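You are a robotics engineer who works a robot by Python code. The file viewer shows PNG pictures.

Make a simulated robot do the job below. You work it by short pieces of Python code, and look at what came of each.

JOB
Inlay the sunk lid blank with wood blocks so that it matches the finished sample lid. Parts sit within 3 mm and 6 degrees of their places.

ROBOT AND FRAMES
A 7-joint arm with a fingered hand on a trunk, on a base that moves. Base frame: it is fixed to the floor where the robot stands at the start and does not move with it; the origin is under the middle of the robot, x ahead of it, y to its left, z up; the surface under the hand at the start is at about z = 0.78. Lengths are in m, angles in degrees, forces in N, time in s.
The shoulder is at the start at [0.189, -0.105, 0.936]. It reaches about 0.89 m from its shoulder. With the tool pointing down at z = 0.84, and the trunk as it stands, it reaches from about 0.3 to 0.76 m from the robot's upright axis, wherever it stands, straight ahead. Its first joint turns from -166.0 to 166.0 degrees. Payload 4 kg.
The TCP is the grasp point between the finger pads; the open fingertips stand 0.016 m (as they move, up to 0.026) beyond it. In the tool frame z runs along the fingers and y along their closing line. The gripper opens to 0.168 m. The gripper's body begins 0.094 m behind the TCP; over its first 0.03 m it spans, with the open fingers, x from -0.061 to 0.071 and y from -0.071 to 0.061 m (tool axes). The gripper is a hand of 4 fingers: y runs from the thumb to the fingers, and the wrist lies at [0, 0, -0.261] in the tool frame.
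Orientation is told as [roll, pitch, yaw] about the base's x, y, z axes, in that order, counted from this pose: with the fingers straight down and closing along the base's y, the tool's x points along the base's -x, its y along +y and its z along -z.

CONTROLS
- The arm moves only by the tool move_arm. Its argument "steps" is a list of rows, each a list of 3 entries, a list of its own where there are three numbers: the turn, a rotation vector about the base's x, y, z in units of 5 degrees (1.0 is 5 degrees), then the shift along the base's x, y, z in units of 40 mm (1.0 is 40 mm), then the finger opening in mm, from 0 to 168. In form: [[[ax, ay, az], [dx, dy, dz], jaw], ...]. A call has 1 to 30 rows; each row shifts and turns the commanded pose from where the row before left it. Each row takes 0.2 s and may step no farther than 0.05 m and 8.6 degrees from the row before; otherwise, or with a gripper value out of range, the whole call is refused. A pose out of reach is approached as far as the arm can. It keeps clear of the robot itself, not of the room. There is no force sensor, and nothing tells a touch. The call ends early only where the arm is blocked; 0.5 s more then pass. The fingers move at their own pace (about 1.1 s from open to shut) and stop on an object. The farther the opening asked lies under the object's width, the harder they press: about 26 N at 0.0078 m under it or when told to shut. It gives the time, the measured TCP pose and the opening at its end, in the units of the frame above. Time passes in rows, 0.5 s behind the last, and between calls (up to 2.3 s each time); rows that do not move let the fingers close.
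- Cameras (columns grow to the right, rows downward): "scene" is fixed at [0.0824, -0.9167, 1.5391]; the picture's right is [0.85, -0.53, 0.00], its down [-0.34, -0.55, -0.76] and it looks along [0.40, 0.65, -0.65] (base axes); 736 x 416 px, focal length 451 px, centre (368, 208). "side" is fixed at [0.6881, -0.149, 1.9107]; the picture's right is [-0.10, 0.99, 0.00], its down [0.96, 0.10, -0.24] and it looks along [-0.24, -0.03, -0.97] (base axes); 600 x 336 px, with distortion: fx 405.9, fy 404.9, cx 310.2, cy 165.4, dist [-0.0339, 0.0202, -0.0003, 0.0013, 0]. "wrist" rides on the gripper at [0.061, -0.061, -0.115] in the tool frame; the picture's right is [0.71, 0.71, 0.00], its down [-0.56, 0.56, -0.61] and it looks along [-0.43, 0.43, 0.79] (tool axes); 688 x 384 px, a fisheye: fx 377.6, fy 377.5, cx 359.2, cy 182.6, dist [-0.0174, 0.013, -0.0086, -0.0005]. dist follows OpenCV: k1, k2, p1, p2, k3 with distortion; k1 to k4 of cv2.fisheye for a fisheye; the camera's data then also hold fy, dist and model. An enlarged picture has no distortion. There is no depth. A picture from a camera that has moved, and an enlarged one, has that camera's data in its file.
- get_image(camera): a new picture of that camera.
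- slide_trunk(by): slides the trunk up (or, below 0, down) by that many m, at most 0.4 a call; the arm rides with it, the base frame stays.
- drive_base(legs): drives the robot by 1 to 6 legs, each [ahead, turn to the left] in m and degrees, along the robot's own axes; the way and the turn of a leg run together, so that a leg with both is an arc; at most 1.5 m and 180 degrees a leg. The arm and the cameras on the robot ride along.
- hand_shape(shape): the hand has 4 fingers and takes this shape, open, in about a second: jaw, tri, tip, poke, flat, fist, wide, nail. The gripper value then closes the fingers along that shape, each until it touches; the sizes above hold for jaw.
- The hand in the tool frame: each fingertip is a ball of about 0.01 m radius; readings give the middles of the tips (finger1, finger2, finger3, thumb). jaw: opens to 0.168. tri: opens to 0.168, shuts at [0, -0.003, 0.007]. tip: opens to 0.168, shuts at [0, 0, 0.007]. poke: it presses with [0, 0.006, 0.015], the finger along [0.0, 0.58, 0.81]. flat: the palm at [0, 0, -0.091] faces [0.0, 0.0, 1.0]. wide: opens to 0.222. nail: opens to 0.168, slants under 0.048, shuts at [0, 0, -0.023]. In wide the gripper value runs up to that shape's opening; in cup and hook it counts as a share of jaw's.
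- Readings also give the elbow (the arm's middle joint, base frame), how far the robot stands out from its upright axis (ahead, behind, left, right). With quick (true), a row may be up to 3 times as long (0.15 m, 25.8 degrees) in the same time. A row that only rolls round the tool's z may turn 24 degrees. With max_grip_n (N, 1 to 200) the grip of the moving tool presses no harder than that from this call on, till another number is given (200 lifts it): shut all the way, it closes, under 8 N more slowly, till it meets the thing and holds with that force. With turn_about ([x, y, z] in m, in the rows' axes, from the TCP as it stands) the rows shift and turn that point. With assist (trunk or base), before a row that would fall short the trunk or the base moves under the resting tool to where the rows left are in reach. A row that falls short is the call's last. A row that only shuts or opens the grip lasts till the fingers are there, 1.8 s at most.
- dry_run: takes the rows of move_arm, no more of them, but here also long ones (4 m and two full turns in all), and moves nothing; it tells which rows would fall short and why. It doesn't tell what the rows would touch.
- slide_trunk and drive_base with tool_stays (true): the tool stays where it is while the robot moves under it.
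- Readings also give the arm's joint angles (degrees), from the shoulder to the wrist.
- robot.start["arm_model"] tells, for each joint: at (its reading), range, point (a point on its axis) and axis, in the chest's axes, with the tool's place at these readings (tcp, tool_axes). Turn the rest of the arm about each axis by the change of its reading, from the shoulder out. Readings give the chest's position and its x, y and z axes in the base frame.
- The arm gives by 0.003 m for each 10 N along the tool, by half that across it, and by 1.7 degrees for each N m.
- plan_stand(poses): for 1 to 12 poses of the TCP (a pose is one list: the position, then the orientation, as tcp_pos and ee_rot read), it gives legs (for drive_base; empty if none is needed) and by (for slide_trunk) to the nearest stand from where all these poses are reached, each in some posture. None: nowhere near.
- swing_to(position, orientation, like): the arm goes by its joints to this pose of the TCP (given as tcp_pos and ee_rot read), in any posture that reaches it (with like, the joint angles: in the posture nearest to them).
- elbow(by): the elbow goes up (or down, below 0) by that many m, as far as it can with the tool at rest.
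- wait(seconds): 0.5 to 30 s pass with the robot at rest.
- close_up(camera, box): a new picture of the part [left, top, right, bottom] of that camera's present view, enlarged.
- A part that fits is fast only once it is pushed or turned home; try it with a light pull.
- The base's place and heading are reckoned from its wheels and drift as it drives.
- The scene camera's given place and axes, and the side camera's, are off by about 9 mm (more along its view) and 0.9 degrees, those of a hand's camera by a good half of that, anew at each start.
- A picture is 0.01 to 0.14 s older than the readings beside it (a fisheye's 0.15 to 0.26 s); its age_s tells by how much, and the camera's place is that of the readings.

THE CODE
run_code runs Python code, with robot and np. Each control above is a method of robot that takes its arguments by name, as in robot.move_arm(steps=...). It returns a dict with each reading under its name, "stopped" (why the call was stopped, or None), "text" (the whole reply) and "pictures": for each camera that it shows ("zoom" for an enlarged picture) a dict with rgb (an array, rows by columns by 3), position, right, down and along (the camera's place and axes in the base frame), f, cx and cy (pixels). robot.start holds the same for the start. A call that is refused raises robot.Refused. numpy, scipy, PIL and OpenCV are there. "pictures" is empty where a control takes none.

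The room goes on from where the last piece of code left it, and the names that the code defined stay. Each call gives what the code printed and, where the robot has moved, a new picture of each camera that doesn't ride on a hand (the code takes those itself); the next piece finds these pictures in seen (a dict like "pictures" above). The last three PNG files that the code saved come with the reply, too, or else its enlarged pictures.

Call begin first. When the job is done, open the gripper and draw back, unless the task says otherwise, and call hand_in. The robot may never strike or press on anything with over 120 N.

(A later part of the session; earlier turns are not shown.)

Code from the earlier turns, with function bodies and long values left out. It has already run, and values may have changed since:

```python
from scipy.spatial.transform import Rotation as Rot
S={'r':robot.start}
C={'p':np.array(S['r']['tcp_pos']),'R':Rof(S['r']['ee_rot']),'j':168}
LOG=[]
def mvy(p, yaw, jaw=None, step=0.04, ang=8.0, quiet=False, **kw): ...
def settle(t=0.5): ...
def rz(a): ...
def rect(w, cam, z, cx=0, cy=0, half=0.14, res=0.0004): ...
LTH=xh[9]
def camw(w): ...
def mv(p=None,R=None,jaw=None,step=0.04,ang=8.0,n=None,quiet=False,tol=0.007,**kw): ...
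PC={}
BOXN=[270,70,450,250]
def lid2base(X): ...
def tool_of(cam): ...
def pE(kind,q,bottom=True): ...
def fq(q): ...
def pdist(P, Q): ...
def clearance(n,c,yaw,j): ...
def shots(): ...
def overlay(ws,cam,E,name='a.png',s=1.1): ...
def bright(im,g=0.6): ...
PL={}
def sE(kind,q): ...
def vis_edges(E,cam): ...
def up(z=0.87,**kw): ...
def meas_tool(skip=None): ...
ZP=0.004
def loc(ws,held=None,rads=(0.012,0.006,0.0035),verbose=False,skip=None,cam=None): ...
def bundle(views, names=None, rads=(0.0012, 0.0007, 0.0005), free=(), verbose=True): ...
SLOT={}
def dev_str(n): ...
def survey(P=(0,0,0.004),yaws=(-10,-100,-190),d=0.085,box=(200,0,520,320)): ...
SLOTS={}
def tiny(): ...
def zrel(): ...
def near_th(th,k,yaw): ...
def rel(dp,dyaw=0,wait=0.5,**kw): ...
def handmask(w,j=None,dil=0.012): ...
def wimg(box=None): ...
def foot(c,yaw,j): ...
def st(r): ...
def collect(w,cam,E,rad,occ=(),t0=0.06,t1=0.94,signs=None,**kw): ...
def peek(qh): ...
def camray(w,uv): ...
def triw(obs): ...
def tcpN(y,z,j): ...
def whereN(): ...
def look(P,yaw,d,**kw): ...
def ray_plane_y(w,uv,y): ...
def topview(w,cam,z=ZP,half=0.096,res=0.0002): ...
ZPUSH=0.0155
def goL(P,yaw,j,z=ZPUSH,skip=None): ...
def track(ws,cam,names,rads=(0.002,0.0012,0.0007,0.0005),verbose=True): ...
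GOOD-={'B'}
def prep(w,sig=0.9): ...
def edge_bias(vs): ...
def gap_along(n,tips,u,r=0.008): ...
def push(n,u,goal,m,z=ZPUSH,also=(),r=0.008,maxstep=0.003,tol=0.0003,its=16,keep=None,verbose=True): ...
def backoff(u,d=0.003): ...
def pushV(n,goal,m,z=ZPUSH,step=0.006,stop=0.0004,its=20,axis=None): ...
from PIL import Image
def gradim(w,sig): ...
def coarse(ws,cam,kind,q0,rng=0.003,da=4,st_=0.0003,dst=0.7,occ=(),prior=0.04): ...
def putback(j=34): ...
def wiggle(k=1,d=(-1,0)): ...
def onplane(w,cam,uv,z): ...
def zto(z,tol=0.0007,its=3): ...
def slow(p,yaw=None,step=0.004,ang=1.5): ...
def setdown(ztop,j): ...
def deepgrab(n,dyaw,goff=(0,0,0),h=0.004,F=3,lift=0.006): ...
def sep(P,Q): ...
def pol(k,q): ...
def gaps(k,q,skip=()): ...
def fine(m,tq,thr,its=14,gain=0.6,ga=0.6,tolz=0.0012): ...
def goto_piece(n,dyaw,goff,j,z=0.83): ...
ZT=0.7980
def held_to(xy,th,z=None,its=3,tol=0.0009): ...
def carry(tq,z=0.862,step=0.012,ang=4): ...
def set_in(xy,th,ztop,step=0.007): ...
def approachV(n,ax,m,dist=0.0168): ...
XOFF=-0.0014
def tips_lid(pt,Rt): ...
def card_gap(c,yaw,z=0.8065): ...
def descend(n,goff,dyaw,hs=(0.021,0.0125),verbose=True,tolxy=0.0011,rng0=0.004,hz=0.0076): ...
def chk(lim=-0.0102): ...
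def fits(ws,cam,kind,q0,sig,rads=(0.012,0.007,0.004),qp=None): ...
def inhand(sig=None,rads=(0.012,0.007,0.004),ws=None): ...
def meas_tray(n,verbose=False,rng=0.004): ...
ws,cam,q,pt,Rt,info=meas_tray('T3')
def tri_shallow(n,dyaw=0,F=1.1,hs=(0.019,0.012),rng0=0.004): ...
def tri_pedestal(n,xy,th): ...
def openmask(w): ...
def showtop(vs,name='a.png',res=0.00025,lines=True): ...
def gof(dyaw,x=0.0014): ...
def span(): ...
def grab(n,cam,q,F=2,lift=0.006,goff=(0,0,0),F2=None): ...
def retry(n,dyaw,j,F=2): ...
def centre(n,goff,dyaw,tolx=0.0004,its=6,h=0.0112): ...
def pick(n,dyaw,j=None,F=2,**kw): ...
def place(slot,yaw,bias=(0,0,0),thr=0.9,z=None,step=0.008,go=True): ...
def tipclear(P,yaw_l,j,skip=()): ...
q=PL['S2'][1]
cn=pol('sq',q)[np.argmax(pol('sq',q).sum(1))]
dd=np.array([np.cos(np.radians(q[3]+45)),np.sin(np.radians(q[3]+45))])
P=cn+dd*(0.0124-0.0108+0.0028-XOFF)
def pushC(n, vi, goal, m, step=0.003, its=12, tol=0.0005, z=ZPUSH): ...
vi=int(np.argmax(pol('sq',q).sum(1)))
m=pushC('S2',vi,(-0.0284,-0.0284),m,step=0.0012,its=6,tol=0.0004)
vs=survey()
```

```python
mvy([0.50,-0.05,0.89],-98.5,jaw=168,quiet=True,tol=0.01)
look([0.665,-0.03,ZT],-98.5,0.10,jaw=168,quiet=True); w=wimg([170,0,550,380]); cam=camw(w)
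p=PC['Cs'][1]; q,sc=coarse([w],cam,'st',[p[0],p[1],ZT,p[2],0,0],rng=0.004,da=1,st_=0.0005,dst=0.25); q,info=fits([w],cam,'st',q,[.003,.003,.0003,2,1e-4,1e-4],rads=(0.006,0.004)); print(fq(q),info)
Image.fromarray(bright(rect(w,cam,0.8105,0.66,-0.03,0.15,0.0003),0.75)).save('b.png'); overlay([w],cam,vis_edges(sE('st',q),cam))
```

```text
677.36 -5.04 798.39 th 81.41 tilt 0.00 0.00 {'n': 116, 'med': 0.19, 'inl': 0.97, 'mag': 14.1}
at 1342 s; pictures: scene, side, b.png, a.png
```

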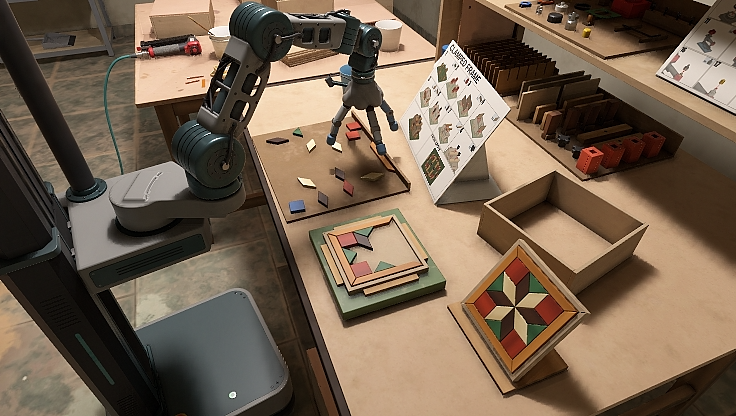

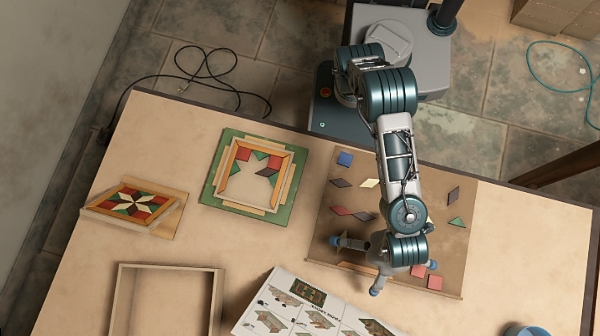

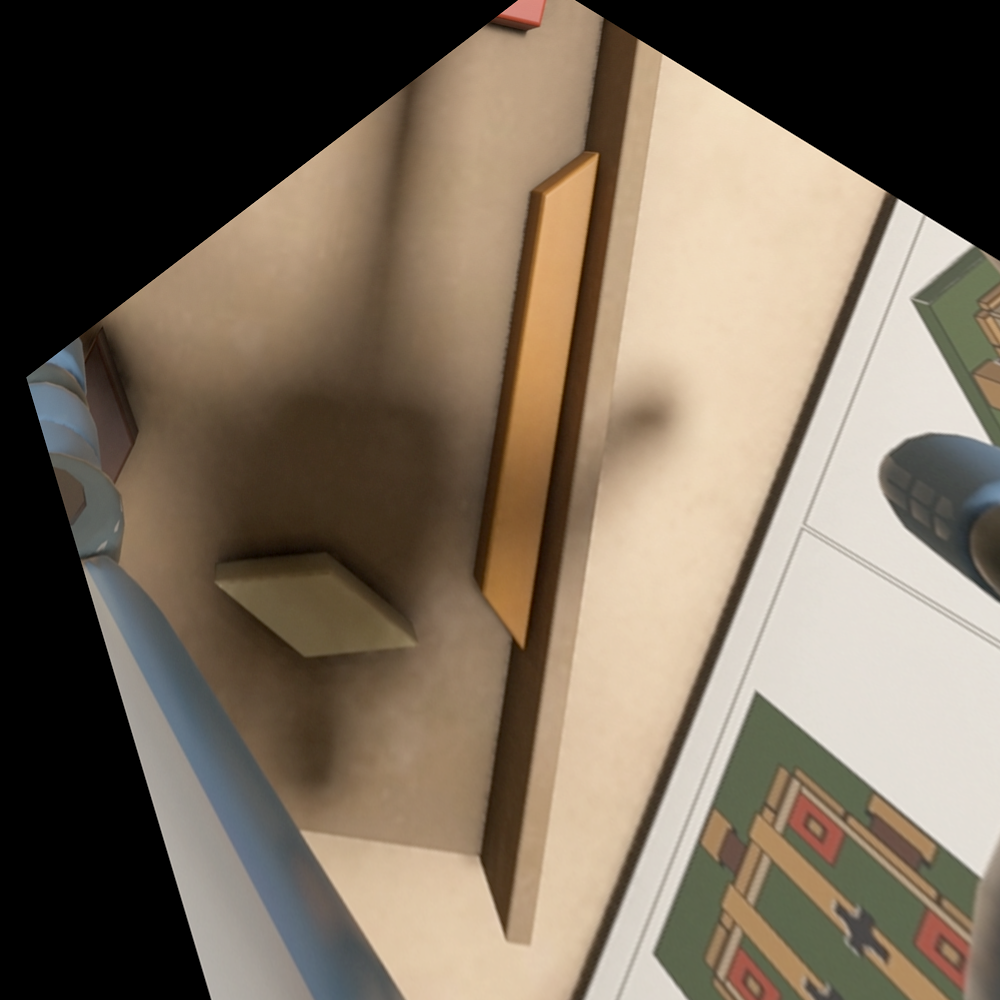

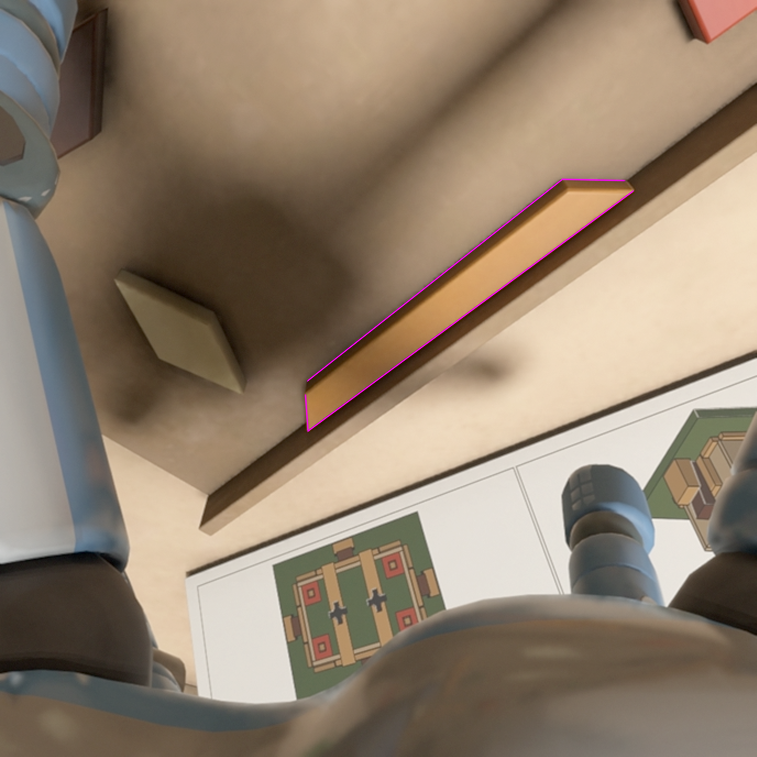

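```python
PC['Cs'][1]=np.array([q[0],q[1],q[3]])
def unrect(px_,py_,z,z0=0.8105,c=(0.66,-0.03),res=0.0003,n=1000):
    X=np.array([c[0]+(px_-n/2)*res,c[1]-(py_-n/2)*res,z0]); d=X-cam[0]; return cam[0]+d*(z-cam[0][2])/d[2]
print(unrect(481,857,0.789),unrect(603,18,0.789),[unrect(507,941,z).round(4) for z in (0.811,0.815,0.819)])
sL=np.array([np.cos(np.radians(81.5)),np.sin(np.radians(81.5)),0]); nL=np.array([-sL[1],sL[0],0])   # along the lip, away from the lip
O=np.r_[q[:2],0]-nL*0.0076; LIP0=O.copy()
c=O+nL*0.0305+sL*0.081
mvy([C['p'][0],C['p'][1],0.89],-98.5,jaw=3,quiet=True); mvy([c[0],c[1],0.87],-98.5,quiet=True); mvy([c[0],c[1],0.835],-98.5,step=0.008,quiet=True); settle()
def tool_now(): return tool_of(camw(wimg(BOXN)))[0]
for z in (0.822,0.813,0.8095):
    pt=tool_now(); rel(np.r_[c[:2],z]-pt,step=0.003)
pt=tool_now(); print((pt-O)@nL,(pt-O)@sL,pt[2],st(S['r']))
ws=shots(); overlay(ws,camw(ws[0]),vis_edges(sE('st',q),camw(ws[0])))
```

```text
[ 0.66292537 -0.1634615   0.789     ] [0.703865   0.11808238 0.789     ] [array([ 0.6619, -0.1616,  0.811 ]), array([ 0.6601, -0.1562,  0.815 ]), array([ 0.6583, -0.1507,  0.819 ])]
time_s: 1344.3
tcp_pos: [0.6706, 0.0832, 0.8659]
ee_rot: [-0.1, -0.3, -98.1]
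gripper_width: 0.124
shape: tip
fingertips: [[0.1233, -0.0006, -0.0128], [-0.0003, 0.0714, 0.0071], [-0.1241, 0.0009, -0.0124], [-0.0004, -0.0708, 0.0069]]
joint angles: [20.6, -37.8, 40.0, 70.3, 0.3, 70.0, 25.0]
elbow: [0.4034, -0.0009, 1.1915]
joints allow a turn about the tool's z of: [150.0, -200.0]
trunk travel left (down, up): [-0.5, 0.09]
robot x, y, heading: [-0.0009, 0.0004, -0.1]
stands out: [0.766, 0.255, 0.267, 0.267]
chest position: [-0.0012, -0.0011, 1.0149]
chest axes: [[1.0, 0.0001, 0.0002], [-0.0001, 1.0, 0.0003], [-0.0002, -0.0003, 1.0]]
Traceback (most recent call last):
  File "code146", line 8, in <module>
    mvy([C['p'][0],C['p'][1],0.89],-98.5,jaw=3,quiet=True); mvy([c[0],c[1],0.87],-98.5,quiet=True); mvy([c[0],c[1],0.835],-98.5,step=0.008,quiet=True); settle()
                                                            ~~~^^^^^^^^^^^^^^^^^^^^^^^^^^^^^^^^^^^
  File "code8", line 9, in mvy
    r=mv(p0+(p-p0)*i/k,Ryaw(y0+(yaw-y0)*i/k),jaw,step,ang,quiet=quiet,**kw); C['yaw']=y0+(yaw-y0)*i/k
  File "code16", line 30, in mv
    print(r['text']); raise RuntimeError('off aim %s'%e)
                      ^^^^^^^^^^^^^^^^^^^^^^^^^^^^^^^^^^
RuntimeError: off aim [ 0.00392081  0.00474234 -0.0041    ]
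at 1344 s; pictures: scene, side
```

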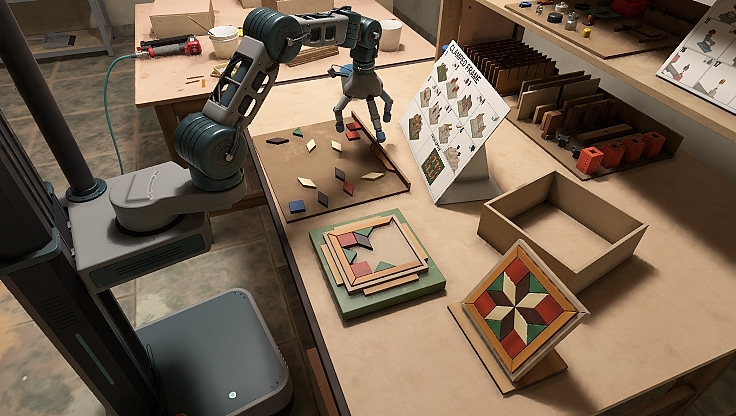

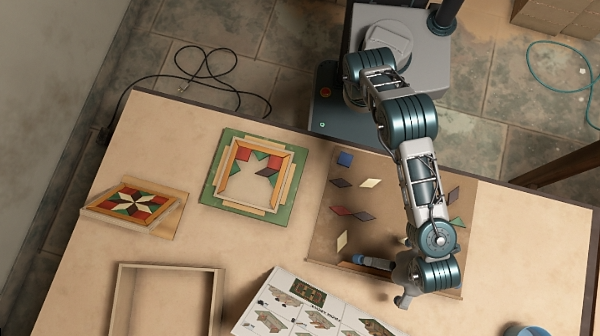

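```python
settle(1.5); print(C['p'],S['r']['tcp_pos'],st(S['r']))
for p_,R_,r_ in LOG[-32:]: print(r_['time_s'],((np.array(r_['tcp_pos'])-p_)*1000).round(1),end=' | ')
tiny()
```

```text
[0.66667919 0.07845766 0.87      ] [0.6705, 0.0836, 0.8656] t 1347.9 w 5.3 f2 16.1 5.8 th -7.8 7.5 f1 123.3 -12.8 f3 -124.1 -12.4 z 0.8656
1262.8 [ 1.3  4.2 -0.6] | 1266.8 [ 2.3  1.  -0.9] | 1267.9 [ 2.4  2.3 -1.1] | 1271.2 [2.3 3.2 1.1] | 1274.5 [ 3.5  3.2 -0.8] | 1278.5 [3.9 2.7 0.5] | 1282.3 [ 1.7  5.2 -0.6] | 1283.3 [ 2.1  4.1 -1.4] | 1285.8 [ 1.9  4.7 -2.2] | 1288.1 [ 3.1  5.2 -1.3] | 1291.9 [ 2.7  4.4 -0.3] | 1295.1 [3.  4.8 0.1] | 1297.9 [ 1.5  4.  -0.3] | 1300.5 [ 0.3  4.2 -0.7] | 1303.9 [0.7 4.1 0. ] | 1306.8 [ 1.3  3.3 -0.2] | 1310.6 [0.9 4.2 0.4] | 1313.5 [1.3 5.3 0.2] | 1316.4 [ 1.6  6.1 -0.8] | 1319.7 [ 1.5  4.8 -1.9] | 1321.0 [ 1.6  5.9 -0. ] | 1322.5 [ 2.7  6.4 -0.6] | 1325.7 [2.7 4.7 0.5] | 1327.4 [ 3.2  4.6 -1.6] | 1328.4 [ 0.5  4.5 -0.5] | 1330.5 [-0.   3.7 -0.6] | 1333.8 [ 2.   4.9 -1.3] | 1337.2 [2.5 4.2 0. ] | 1340.6 [ 4.5  3.6 -0.1] | 1341.9 [ 4.3  0.4 -0.7] | 1343.1 [ 3.1  0.5 -1.9] | 1344.3 [ 3.9  4.7 -4.1] |
at 1348 s; pictures: scene, side, a.png
```

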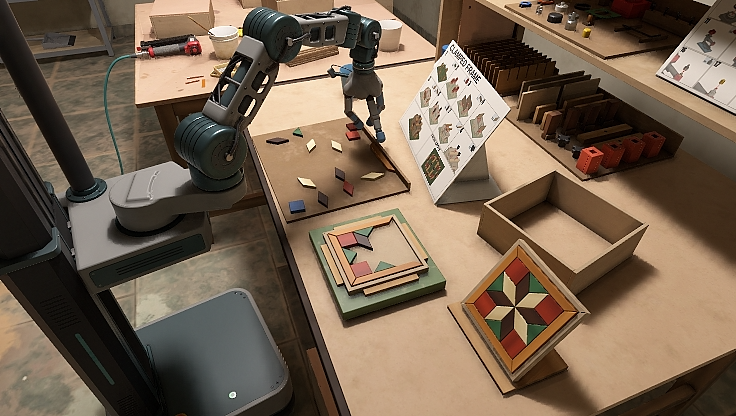

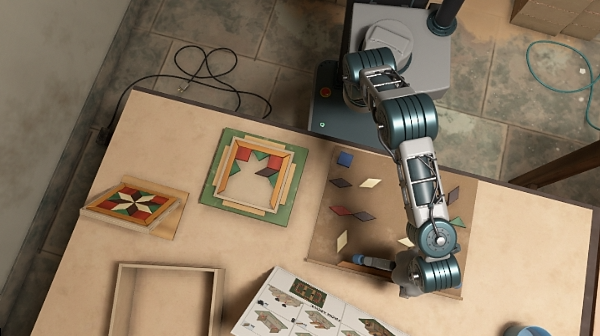

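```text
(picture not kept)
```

```python
C['p']=C['p']+np.array([0.0025,0.0032,-0.0012])
def tool_now(): return tool_of(camw(wimg(BOXN)))[0]
mv(jaw=16,n=1,quiet=True,max_grip_n=10); mv(jaw=5,n=1,quiet=True); settle(); print(st(S['r']))
c=O+nL*0.0315+sL*0.081
mvy([c[0],c[1],0.838],-98.5,step=0.008,quiet=True); settle()
for z in (0.824,0.814,0.8095):
    pt=tool_now(); rel((np.r_[c[:2],z]-pt)*[0.7,0.7,1],step=0.003)
    pt=tool_now(); print((pt-O)@nL,(pt-O)@sL,pt[2],st(S['r']))
ws=shots(); overlay(ws,camw(ws[0]),vis_edges(sE('st',q),camw(ws[0])))
```

```text
t 1351.7 w 4.5 f2 12.0 7.3 th -11.2 7.6 f1 123.5 -11.5 f3 -123.5 -13.1 z 0.8656
0.031094443543523226 0.08127025849914865 0.8267462891163587 t 1355.4 w 4.5 f2 12.0 7.3 th -11.2 7.6 f1 123.5 -11.5 f3 -123.5 -13.1 z 0.8263
0.031065805215756494 0.0791900987809608 0.8135124581197969 t 1357.3 w 4.5 f2 12.0 7.3 th -11.2 7.6 f1 123.5 -11.5 f3 -123.5 -13.1 z 0.8138
0.032830478887378896 0.08121146385352078 0.8098635756713563 t 1358.5 w 4.5 f2 12.0 7.3 th -11.2 7.6 f1 123.5 -11.5 f3 -123.5 -13.1 z 0.8096
at 1358 s; pictures: scene, side, a.png
```

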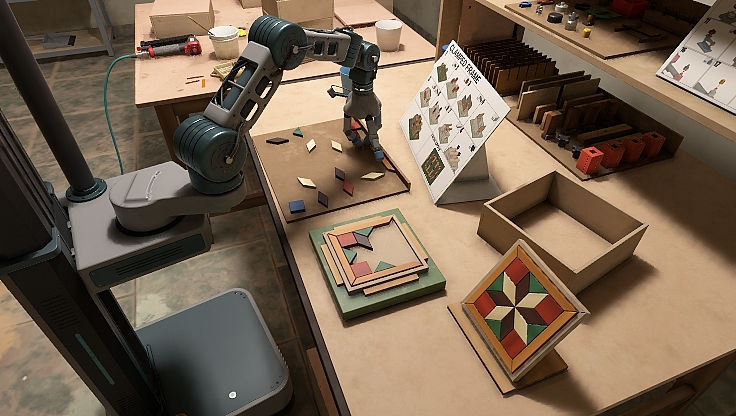

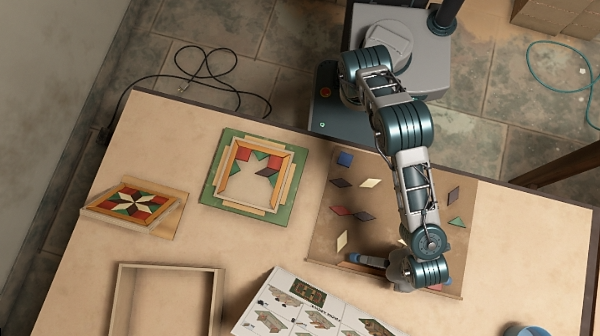

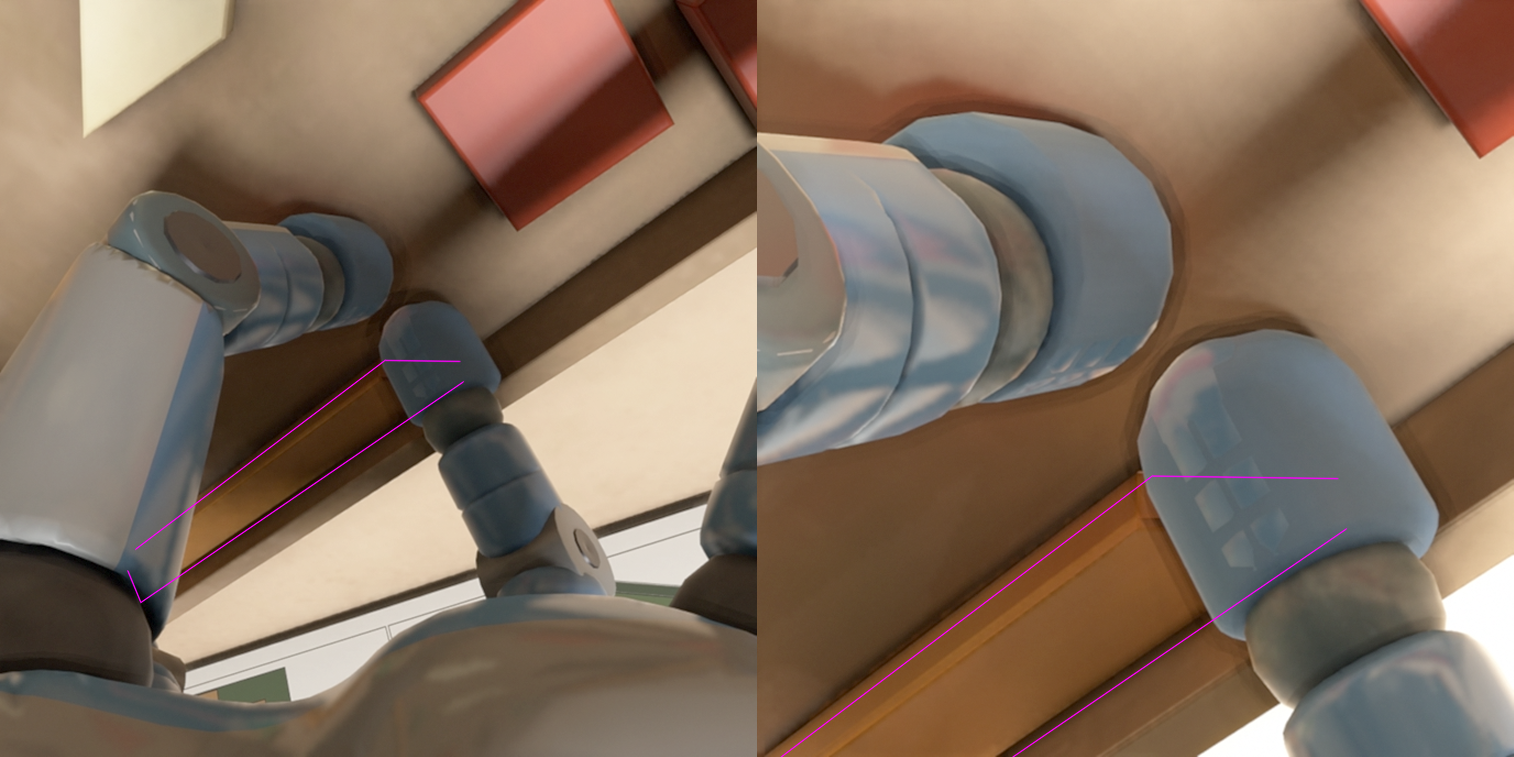

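```python
for s_ in (0.074,0.060,0.040,0.020,0.0,-0.015,-0.030):
    pt=tool_now(); tgt=O+nL*0.0312+sL*s_; tgt[2]=0.8092; e=tgt-pt; e=sL*(e@sL)+nL*(e@nL)*0.6+[0,0,e[2]*0.5]
    rel(e,step=0.003); pt=tool_now(); print(round((pt-O)@nL*1000,1),round((pt-O)@sL*1000,1),round(pt[2],4),st(S['r']),S['r']['fingertips'][1])
a=robot.close_up(camera='scene',box=[370,140,480,210])['pictures']['zoom']['rgb']; Image.fromarray(a).save('b.png')
w=wimg([120,20,480,380]); Image.fromarray(w['rgb']).save('a.png')
```

```text
30.4 74.3 0.8093 t 1360.0 w 4.6 f2 12.0 7.3 th -11.2 7.6 f1 123.5 -11.5 f3 -123.5 -13.1 z 0.8096 [0.0003, 0.012, 0.0073]
31.0 60.5 0.8078 t 1361.8 w 5.0 f2 12.0 7.3 th -11.2 7.6 f1 123.5 -11.5 f3 -123.5 -13.1 z 0.8081 [0.0003, 0.012, 0.0073]
31.3 39.5 0.8086 t 1364.0 w 6.0 f2 12.6 6.4 th -11.2 7.6 f1 123.5 -11.5 f3 -123.5 -13.1 z 0.8089 [-0.0003, 0.0126, 0.0064]
29.2 20.4 0.8093 t 1366.4 w 3.8 f2 11.8 7.8 th -11.2 7.6 f1 123.5 -11.5 f3 -123.5 -13.1 z 0.8092 [0.0003, 0.0118, 0.0078]
32.8 -0.9 0.8087 t 1368.8 w 3.8 f2 11.8 7.8 th -11.2 7.6 f1 123.5 -11.5 f3 -123.5 -13.1 z 0.8085 [0.0003, 0.0118, 0.0078]
31.6 -15.0 0.8084 t 1370.6 w 4.5 f2 11.8 7.8 th -11.2 7.6 f1 123.5 -11.5 f3 -123.5 -13.1 z 0.8086 [0.0003, 0.0118, 0.0078]
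30.5 -30.3 0.8099 t 1372.6 w 4.6 f2 11.8 7.8 th -11.2 7.6 f1 123.5 -11.5 f3 -123.5 -13.1 z 0.8088 [0.0003, 0.0118, 0.0078]
at 1373 s; pictures: scene, side, b.png, a.png
```

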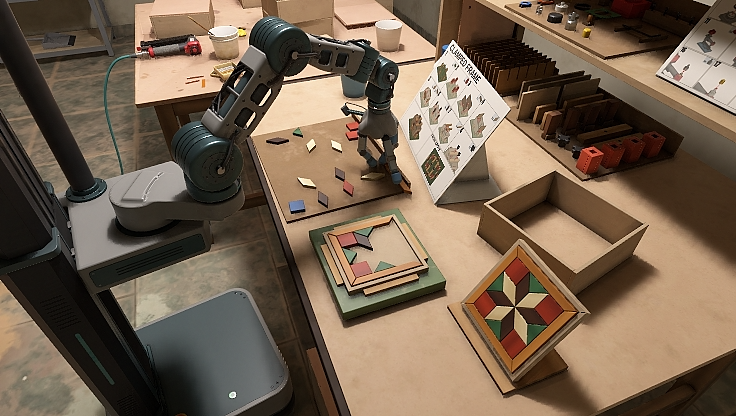

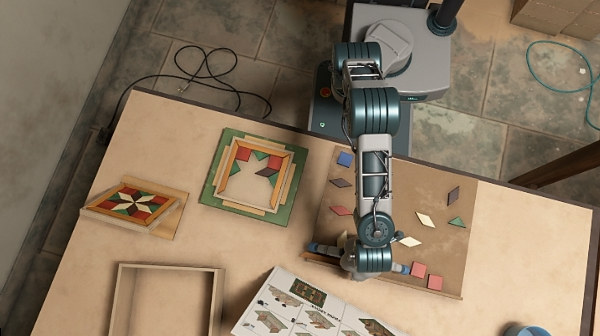

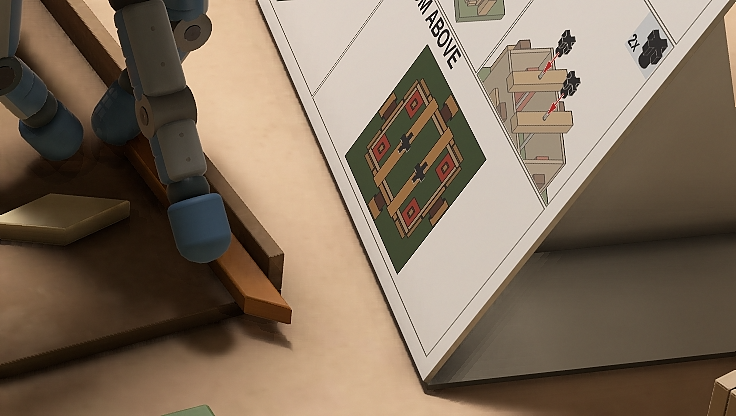

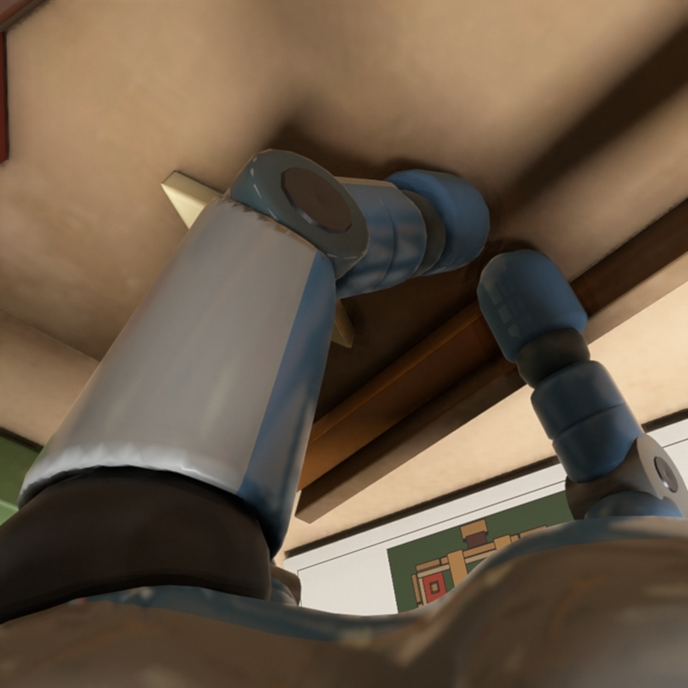

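```python
rel(sL*0.004+nL*0.002,step=0.002,wait=0); rel([0,0,0.02],step=0.005,wait=0); up(0.865)
c=O+nL*0.0076-sL*0.1025; PC['Cs'][1]=np.array([c[0],c[1],81.5])
from scipy.optimize import minimize
def best_target(slot,lam=0.25,cap=1.8):
    k,s=SLOTS[slot]
    def f(x):
        q=np.array([s[0]+x[0]/1000,s[1]+x[1]/1000,ZP,s[2]+x[2],0,0]); P=pol(k,q)
        g=[(0.08125-np.abs(P).max())*1000]+[sep(P,pol(kk,qq))*1000 for kk,qq in PL.values()]
        g=np.minimum(g,cap+2); return 0.15*np.log(np.sum(np.exp(-g/0.15))+np.exp(-cap/0.15))+lam*(x[0]**2+x[1]**2)*0.3+0.02*x[2]**2
    r=minimize(f,[0,0,0],method='Nelder-Mead',options=dict(xatol=0.01,fatol=0.001,initial_simplex=np.r_[[[0,0,0]],np.eye(3)*0.7])); x=r.x
    print(slot,'bias',x.round(2),gaps(k,np.array([s[0]+x[0]/1000,s[1]+x[1]/1000,ZP,s[2]+x[2],0,0]))); return x
for s_ in ('c1','d2','c2'): best_target(s_)
p=PC['C4'][1]
for d in (22.5,-22.5,202.5,157.5): print(d,p[2]+d,card_gap(p[:2],p[2]+d),clearance('C4',p[:2],p[2]+d,34)[:2])
tiny()
```

```text
Traceback (most recent call last):
  File "code150", line 12, in <module>
    for s_ in ('c1','d2','c2'): best_target(s_)
                                ~~~~~~~~~~~^^^^
  File "code150", line 5, in best_target
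    k,s=SLOTS[slot]
    ^^^
ValueError: too many values to unpack (expected 2)
at 1376 s; pictures: scene, side
```

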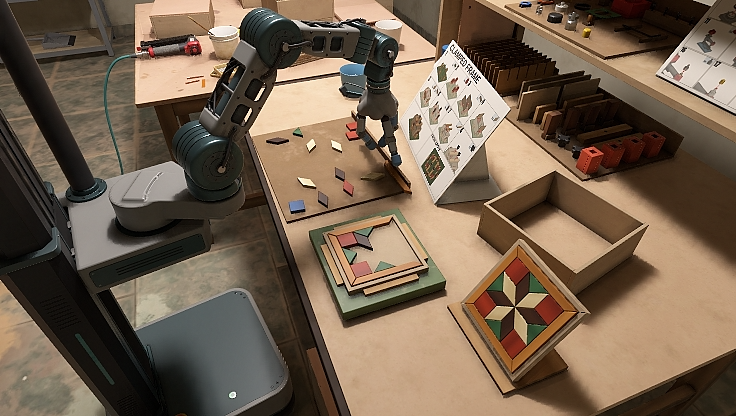

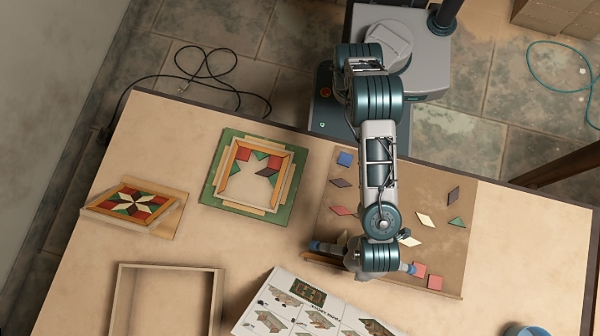

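```python
def best_target(slot,lam=0.25,cap=1.8):
    k,s=SLOTS[slot][:2]
    def f(x):
        q=np.array([s[0]+x[0]/1000,s[1]+x[1]/1000,ZP,s[2]+x[2],0,0]); P=pol(k,q)
        g=[(0.08125-np.abs(P).max())*1000]+[sep(P,pol(kk,qq))*1000 for kk,qq in PL.values()]
        g=np.minimum(g,cap+2); return 0.15*np.log(np.sum(np.exp(-g/0.15))+np.exp(-cap/0.15))+lam*(x[0]**2+x[1]**2)*0.3+0.02*x[2]**2
    r=minimize(f,[0,0,0],method='Nelder-Mead',options=dict(xatol=0.01,fatol=0.001,initial_simplex=np.r_[[[0,0,0]],np.eye(3)*0.7])); x=r.x
    print(slot,SLOTS[slot][2:],'bias',x.round(2),gaps(k,np.array([s[0]+x[0]/1000,s[1]+x[1]/1000,ZP,s[2]+x[2],0,0]))); return x
for s_ in ('c1','d2','c2'): best_target(s_)
p=PC['C4'][1]
for d in (22.5,-22.5,202.5,157.5): print(d,p[2]+d,card_gap(p[:2],p[2]+d),clearance('C4',p[:2],p[2]+d,34)[:2])
tiny()
```

```text
c1 ('cream',) bias [ 0.45  0.08 -2.15] [(0.58, 'T3'), (0.61, 'D4'), (0.93, 'S1'), (3.13, 'A')]
d2 ('dark',) bias [ 0.66  0.16 -0.54] [(1.78, 'S2'), (1.84, 'D4'), (1.92, 'T3'), (2.75, 'A')]
c2 ('cream',) bias [-0.16  0.96 -0.13] [(1.92, 'T2'), (2.06, 'S2'), (2.13, 'D4'), (2.64, 'Ds')]
22.5 5.399999999999999 [217, 23, 205, 26, 212, 71, 182] [(np.float64(33.2), 'Cs'), (np.float64(50.1), 'D2')]
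-22.5 -39.6 [218, 22, 206, 26, 212, 70, 222] [(np.float64(26.0), 'Cs'), (np.float64(40.1), 'redr')]
202.5 185.4 [23, 217, 26, 205, 71, 212, 127] [(np.float64(33.2), 'Cs'), (np.float64(50.0), 'D2')]
157.5 140.4 [22, 218, 26, 206, 70, 212, 87] [(np.float64(26.0), 'Cs'), (np.float64(40.1), 'redr')]
at 1376 s; pictures: a.png
```

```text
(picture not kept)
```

```python
mvy([0.50,-0.10,0.87],0,jaw=3,quiet=True,tol=0.01)
u=np.array([-1,-1])/np.sqrt(2); v=np.array([1,-1])/np.sqrt(2)
t1=np.array([-0.0383,0.0168]); P=t1+v*0.0112+u*XOFF; print(tipclear(P,45,4))
m=goL(P,LTH+45,4); track(m[0],m[1],['T3'])
m=push('T3',u,np.array([-0.0571,0.0002])@u,m,maxstep=0.001,its=6,r=0.0088)
overlay(m[0],m[1],pE('tr',PL['T3'][1],False)+pE('rh',PL['D4'][1],False))
```

```text
[(11.5, 'S1'), (11.8, 'T3'), (15.1, 'D4'), (15.9, 'D4')]
at [-30.13   9.87  13.99] {'n': 515, 'med': 0.38, 'inl': 0.77, 'dx': array([-1.43,  0.93,  2.24,  4.89,  5.58, -0.49])}
T3 -56.83 0.98 4.00 th -89.34 tilt 0.00 0.00 n 103 med 0.13 inl 0.93 | off -0.65 0.98 (1.17) 0.66 deg
 tool [-31.9   8.3  14.8] gap 0.4 lag -0.6 -> -56.93 1.00 4.00 th -89.39 tilt 0. | off -0.75 1.00 (1.25) 0.61 deg
 tool [-32.2   7.1  15. ] gap -0.5 lag -1.0 -> -56.93 0.74 4.00 th -89.37 tilt 0. | off -0.75 0.74 (1.05) 0.63 deg
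 tool [-32.6   7.3  17. ] gap -1.1 lag -0.8 -> -56.72 1.16 4.00 th -89.52 tilt 0. | off -0.54 1.16 (1.28) 0.48 deg
 tool [-32.6   7.3  15.8] gap -0.9 lag -0.2 -> -56.92 1.03 4.00 th -89.61 tilt 0. | off -0.74 1.03 (1.26) 0.39 deg
 tool [-32.6   7.2  15.9] gap -0.9 lag 0.2 -> -56.91 1.02 4.00 th -89.61 tilt 0. | off -0.73 1.02 (1.25) 0.39 deg
 tool [-34.1   6.7  14.9] gap -0.0 lag -0.8 -> -57.74 -1.54 4.00 th -89.92 tilt 0 | off -1.56 -1.54 (2.20) 0.08 deg
at 1392 s; pictures: scene, side, a.png
```

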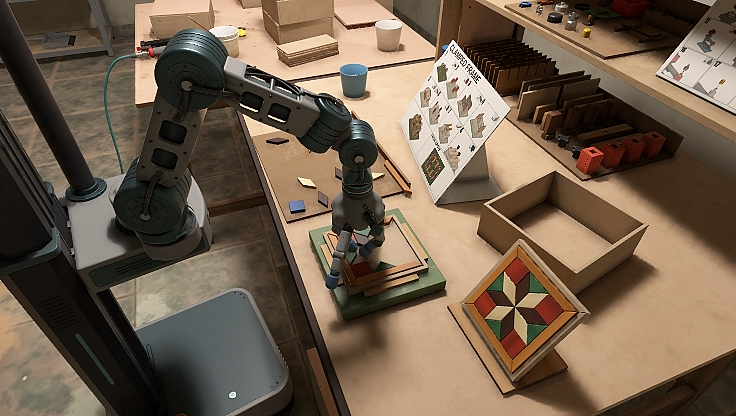

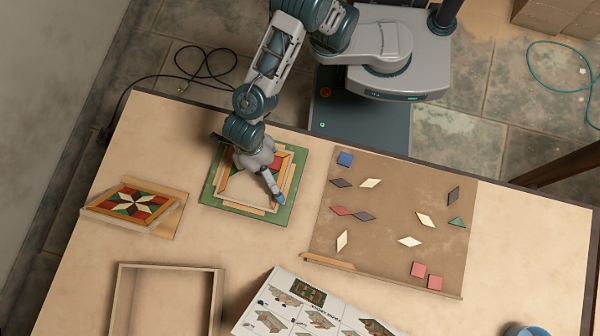

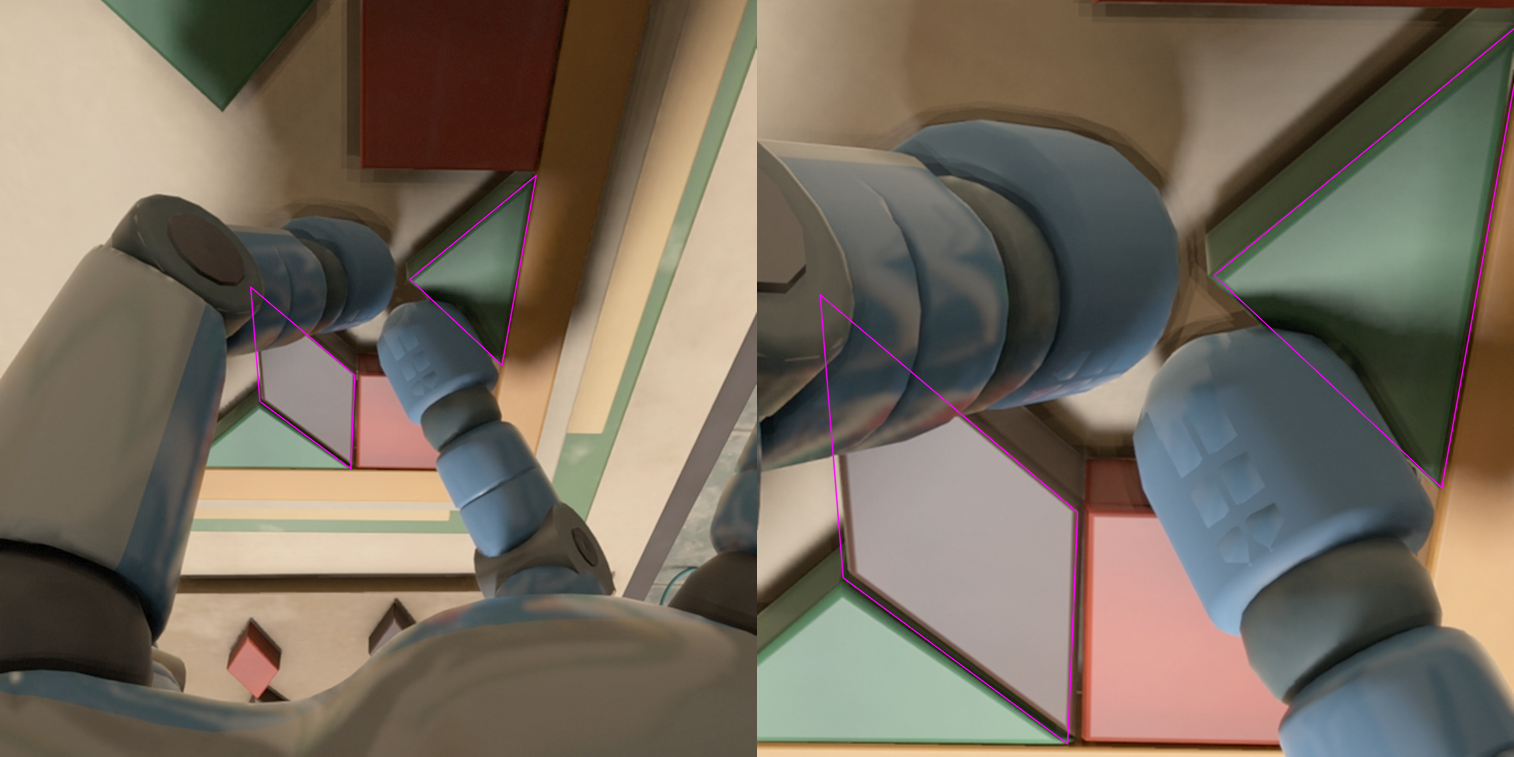

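```python
def taps(n,u,metric,goal,m,back=0.003,its=8,tol=0.00025,also=(),r=0.0088,maxinc=0.0012,gain=0.8,rads=(0.002,0.0012,0.0007,0.0005)):
    """push n along u by repeated approaches; metric(q) grows with the push (metres)"""
    u=np.r_[np.array(u[:2],float),0]; u/=np.linalg.norm(u); ub=rz(LTH)@u; ws,cam,pt,Rt=m
    was=set(GOOD); GOOD.difference_update({n,*also}); aim=C['p'].copy(); g=gap_along(n,tips_lid(pt,Rt),u,r); inc=max(g-0.0012,0)
    assert g<0.008, 'no contact ahead'
    for i in range(its):
        aim=aim+ub*inc; mv(aim-ub*back,step=0.003,quiet=True); mv(aim,step=0.0015,quiet=True); settle()
        old=metric(PL[n][1]); ws,cam,pt,Rt=meas_tool(); track(ws,cam,[n,*also],verbose=False,rads=rads); rem=goal-metric(PL[n][1]); g=gap_along(n,tips_lid(pt,Rt),u,r)
        print(' inc %.2f tool'%(inc*1e3),(pt*1000).round(1),'along %.2f gap %.1f rem %.2f'%(pt@u*1e3,g*1e3,rem*1e3),dev_str(n))
        if rem<tol or g<-0.0025: break
        inc=min(maxinc,gain*rem+0.7*max(min(g,0.003),0)+0.0001)
    GOOD.update(was); return ws,cam,pt,Rt
rel(rz(LTH)@np.r_[-u*0.004,0.0],step=0.002)
u2=np.array([1,1])/np.sqrt(2); t1=np.array([-0.0076,0.0070])-u2*0.0120; P=t1+v*0.0112-u2*XOFF; print(P,tipclear(P,45,4))
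ws,cam,pt,Rt=meas_tool(); rel(rz(LTH)@(np.r_[P,0.0152]-pt),step=0.003); m=meas_tool(); track(m[0],m[1],['D4']); print(m[2])
vi=int(np.argmin(np.linalg.norm(pol('rh',PL['D4'][1]),axis=1))); print(pol('rh',PL['D4'][1])[vi])
m=taps('D4',u2,lambda q:pol('rh',q)[vi]@u2,np.array([-0.0007,0.0019])@u2,m)
overlay(m[0],m[1],pE('tr',PL['T3'][1],False)+pE('rh',PL['D4'][1],False))
```

```text
[-0.00717574 -0.00841493] [(12.1, 'D4'), (18.7, 'D4'), (22.2, 'T2'), (24.4, 'T3')]
D4 -13.59 32.15 4.00 th 109.78 tilt 0.00 0.00 n 42 med 0.25 inl 1.00 | off -0.06 -0.50 (0.50) -2.72 deg
[-0.00646428 -0.00820151  0.01538585]
[-0.00207294  0.00012182]
 inc 1.00 tool [-5.9 -7.1 15. ] along -9.19 gap 0.9 rem 2.29 | off -0.10 -0.57 (0.58) -2.71 deg
 inc 1.20 tool [-4.6 -7.  15.6] along -8.20 gap -0.1 rem 2.25 | off -0.11 -0.58 (0.59) -2.59 deg
 inc 1.20 tool [-6.3 -5.8 17.5] along -8.58 gap 0.8 rem 1.59 | off -0.33 -0.78 (0.85) -0.83 deg
 inc 1.20 tool [-4.1 -4.6 15.7] along -6.09 gap -0.5 rem 0.27 | off 0.47 0.00 (0.47) -0.47 deg
 inc 0.32 tool [-4.  -3.6 15.3] along -5.38 gap 0.1 rem -1.22 | off 0.55 1.09 (1.22) 0.75 deg
at 1405 s; pictures: scene, side, a.png
```

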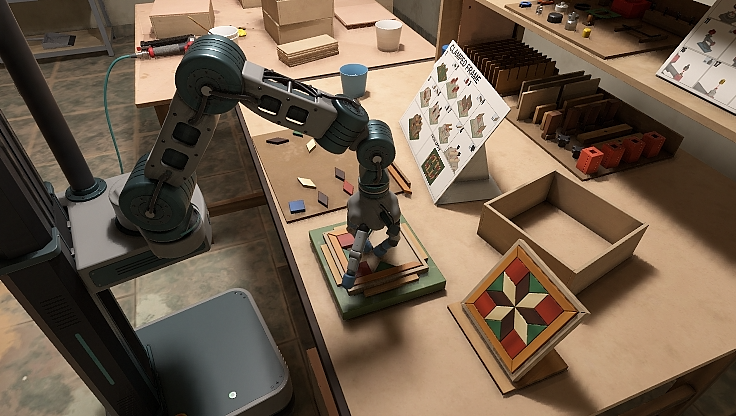

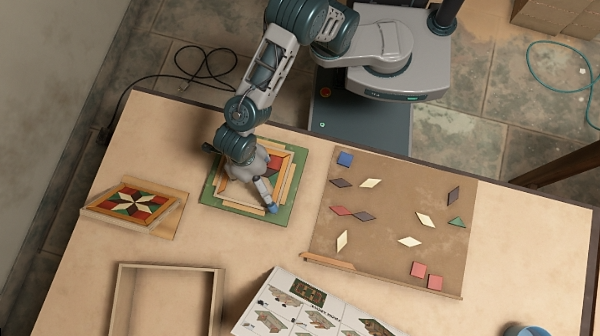

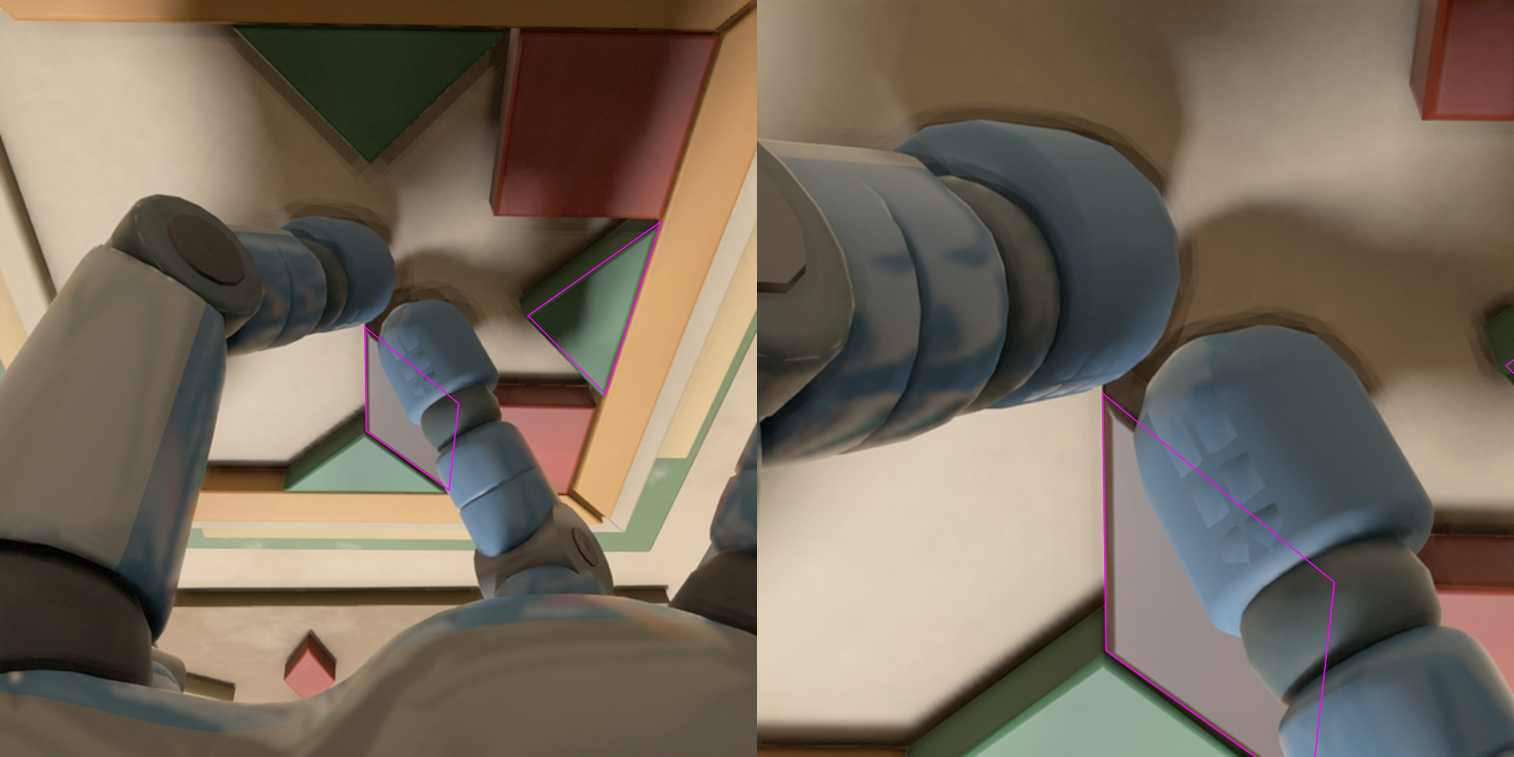

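```python
backoff(u2,0.003)
q=PL['T3'][1]; ap=pol('tr',q)[1]; u=np.array([-1,1])/np.sqrt(2); j0=82
th_=ap+np.array([-1,-1])/np.sqrt(2)*0.009-u*0.0122; P=th_+u*(j0/2000+0.0093)-np.array([1,1])/np.sqrt(2)*XOFF; print(P,tipclear(P,45,j0))
m=goL(P,LTH+45,j0); track(m[0],m[1],['T3']); print(st(S['r']),tips_lid(m[2],m[3]).round(4))
overlay(m[0],m[1],pE('tr',PL['T3'][1],False))
```

```text
[-0.07283249  0.02004849] [(11.7, 'S2'), (12.2, 'T3'), (28.0, 'A'), (28.0, 'A')]
at [-73.14  19.53  15.43] {'n': 508, 'med': 0.55, 'inl': 0.67, 'dx': array([-1.27,  0.16,  1.77, -0.6 ,  2.54,  1.11])}
T3 -57.67 -1.61 4.00 th -90.15 tilt 0.00 0.00 n 68 med 0.09 inl 0.99 | off -1.49 -1.61 (2.19) -0.15 deg
t 1413.9 w 81.3 f2 49.4 6.0 th -50.2 6.6 f1 123.8 -13.2 f3 -124.2 -13.4 z 0.8383 [[-0.1097  0.0534  0.0085]
 [-0.0386 -0.0164  0.0083]]
at 1414 s; pictures: scene, side, a.png
```

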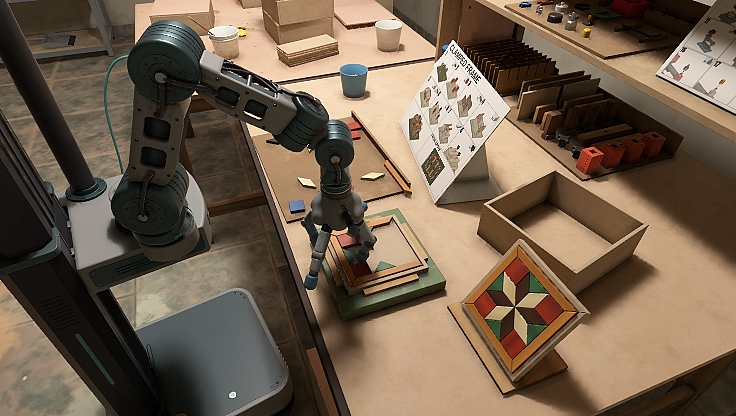

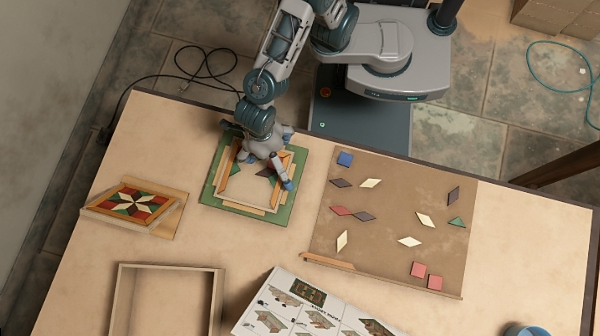

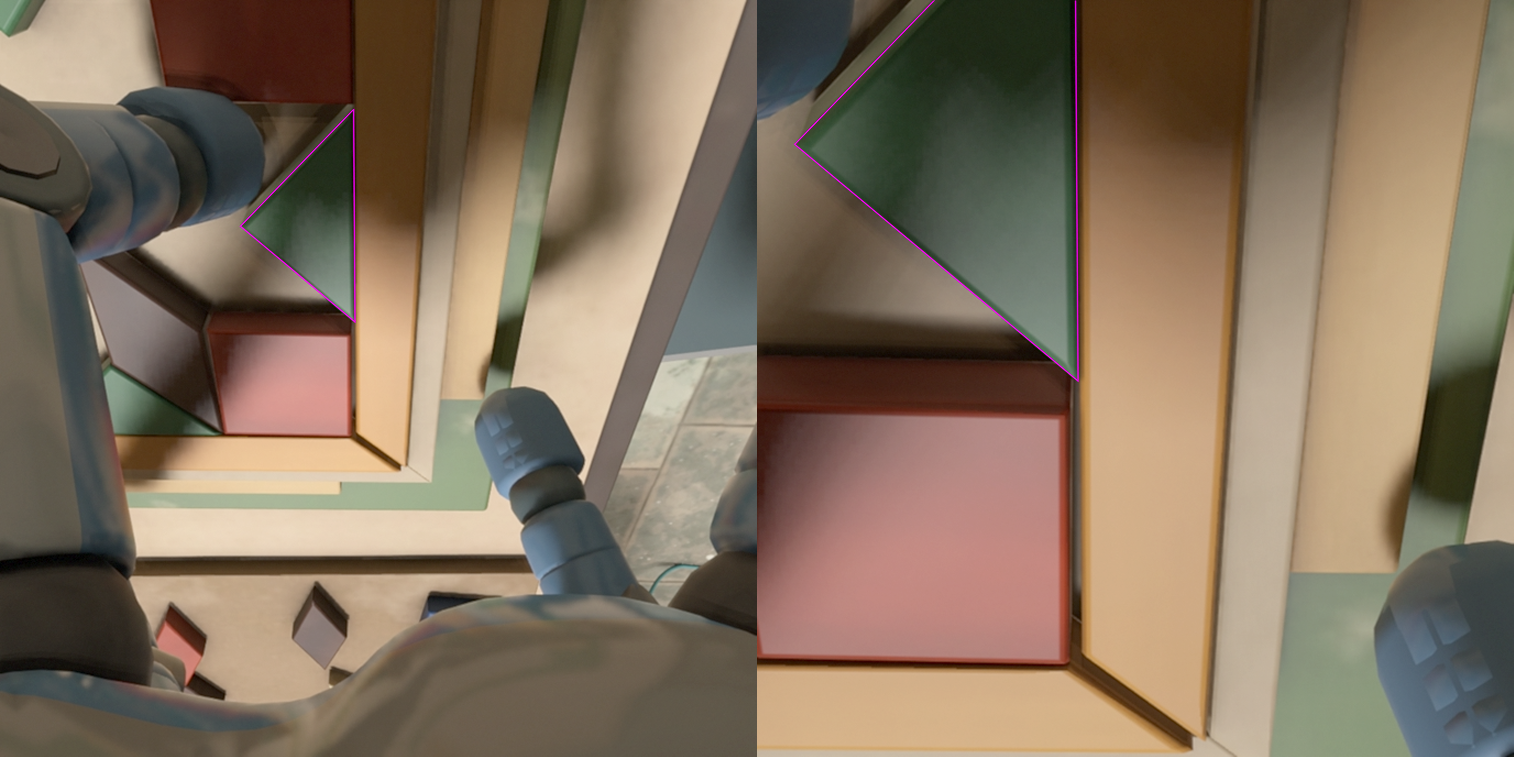

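```python
def squeeze(n,metric,goal,m,j,its=10,tol=0.00025,first=3,dmax=1.2,also=()):
    ws,cam,pt,Rt=m; was=set(GOOD); GOOD.difference_update({n,*also}); d=first
    for i in range(its):
        j-=d; mv(jaw=j,n=1,quiet=True,max_grip_n=4); settle(); ws,cam,pt,Rt=meas_tool(); track(ws,cam,[n,*also],verbose=False); rem=goal-metric(PL[n][1])
        print(' j %.1f'%j,st(S['r'])[:42],(pt*1000).round(1),'rem %.2f'%(rem*1e3),dev_str(n))
        if rem<tol: break
        d=min(dmax,max(0.6,rem*1400))
    GOOD.update(was); return (ws,cam,pt,Rt),j
m,j=squeeze('T3',lambda q:q[1],0.0,m,82,first=4,its=9)
overlay(m[0],m[1],pE('tr',PL['T3'][1],False))
```

```text
j 78.0 t 1415.1 w 78.1 f2 46.7 5.9 th -49.2 6.0 f [-73.1  19.7  15.6] rem 1.37 | off -1.31 -1.37 (1.89) -0.12 deg
 j 76.8 t 1416.0 w 78.1 f2 46.7 5.9 th -49.2 6.0 f [-73.1  19.8  15.5] rem 1.33 | off -1.38 -1.33 (1.91) -0.18 deg
 j 75.6 t 1417.2 w 75.4 f2 46.8 6.3 th -46.4 6.1 f [-73.1  19.7  15.6] rem 1.40 | off -1.28 -1.40 (1.90) -0.07 deg
 j 74.4 t 1418.2 w 74.6 f2 45.9 7.2 th -46.4 6.1 f [-73.1  19.8  15.6] rem 1.32 | off -1.28 -1.32 (1.84) -0.12 deg
 j 73.2 t 1419.2 w 73.6 f2 45.9 7.2 th -46.1 5.9 f [-73.1  19.8  15.6] rem 1.30 | off -1.30 -1.30 (1.84) -0.12 deg
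 j 72.0 t 1420.1 w 72.6 f2 45.1 7.2 th -46.1 5.9 f [-73.1  19.8  15.6] rem 1.33 | off -1.27 -1.33 (1.84) -0.12 deg
 j 70.8 t 1421.0 w 71.9 f2 45.1 7.2 th -45.1 6.2 f [-73.1  19.9  15.5] rem 1.30 | off -1.37 -1.30 (1.89) -0.20 deg
 j 69.6 t 1422.3 w 69.2 f2 44.0 6.9 th -43.5 6.0 f [-73.1  19.2  15.9] rem -0.27 | off -1.15 0.27 (1.18) -0.10 deg
at 1422 s; pictures: scene, side, a.png
```

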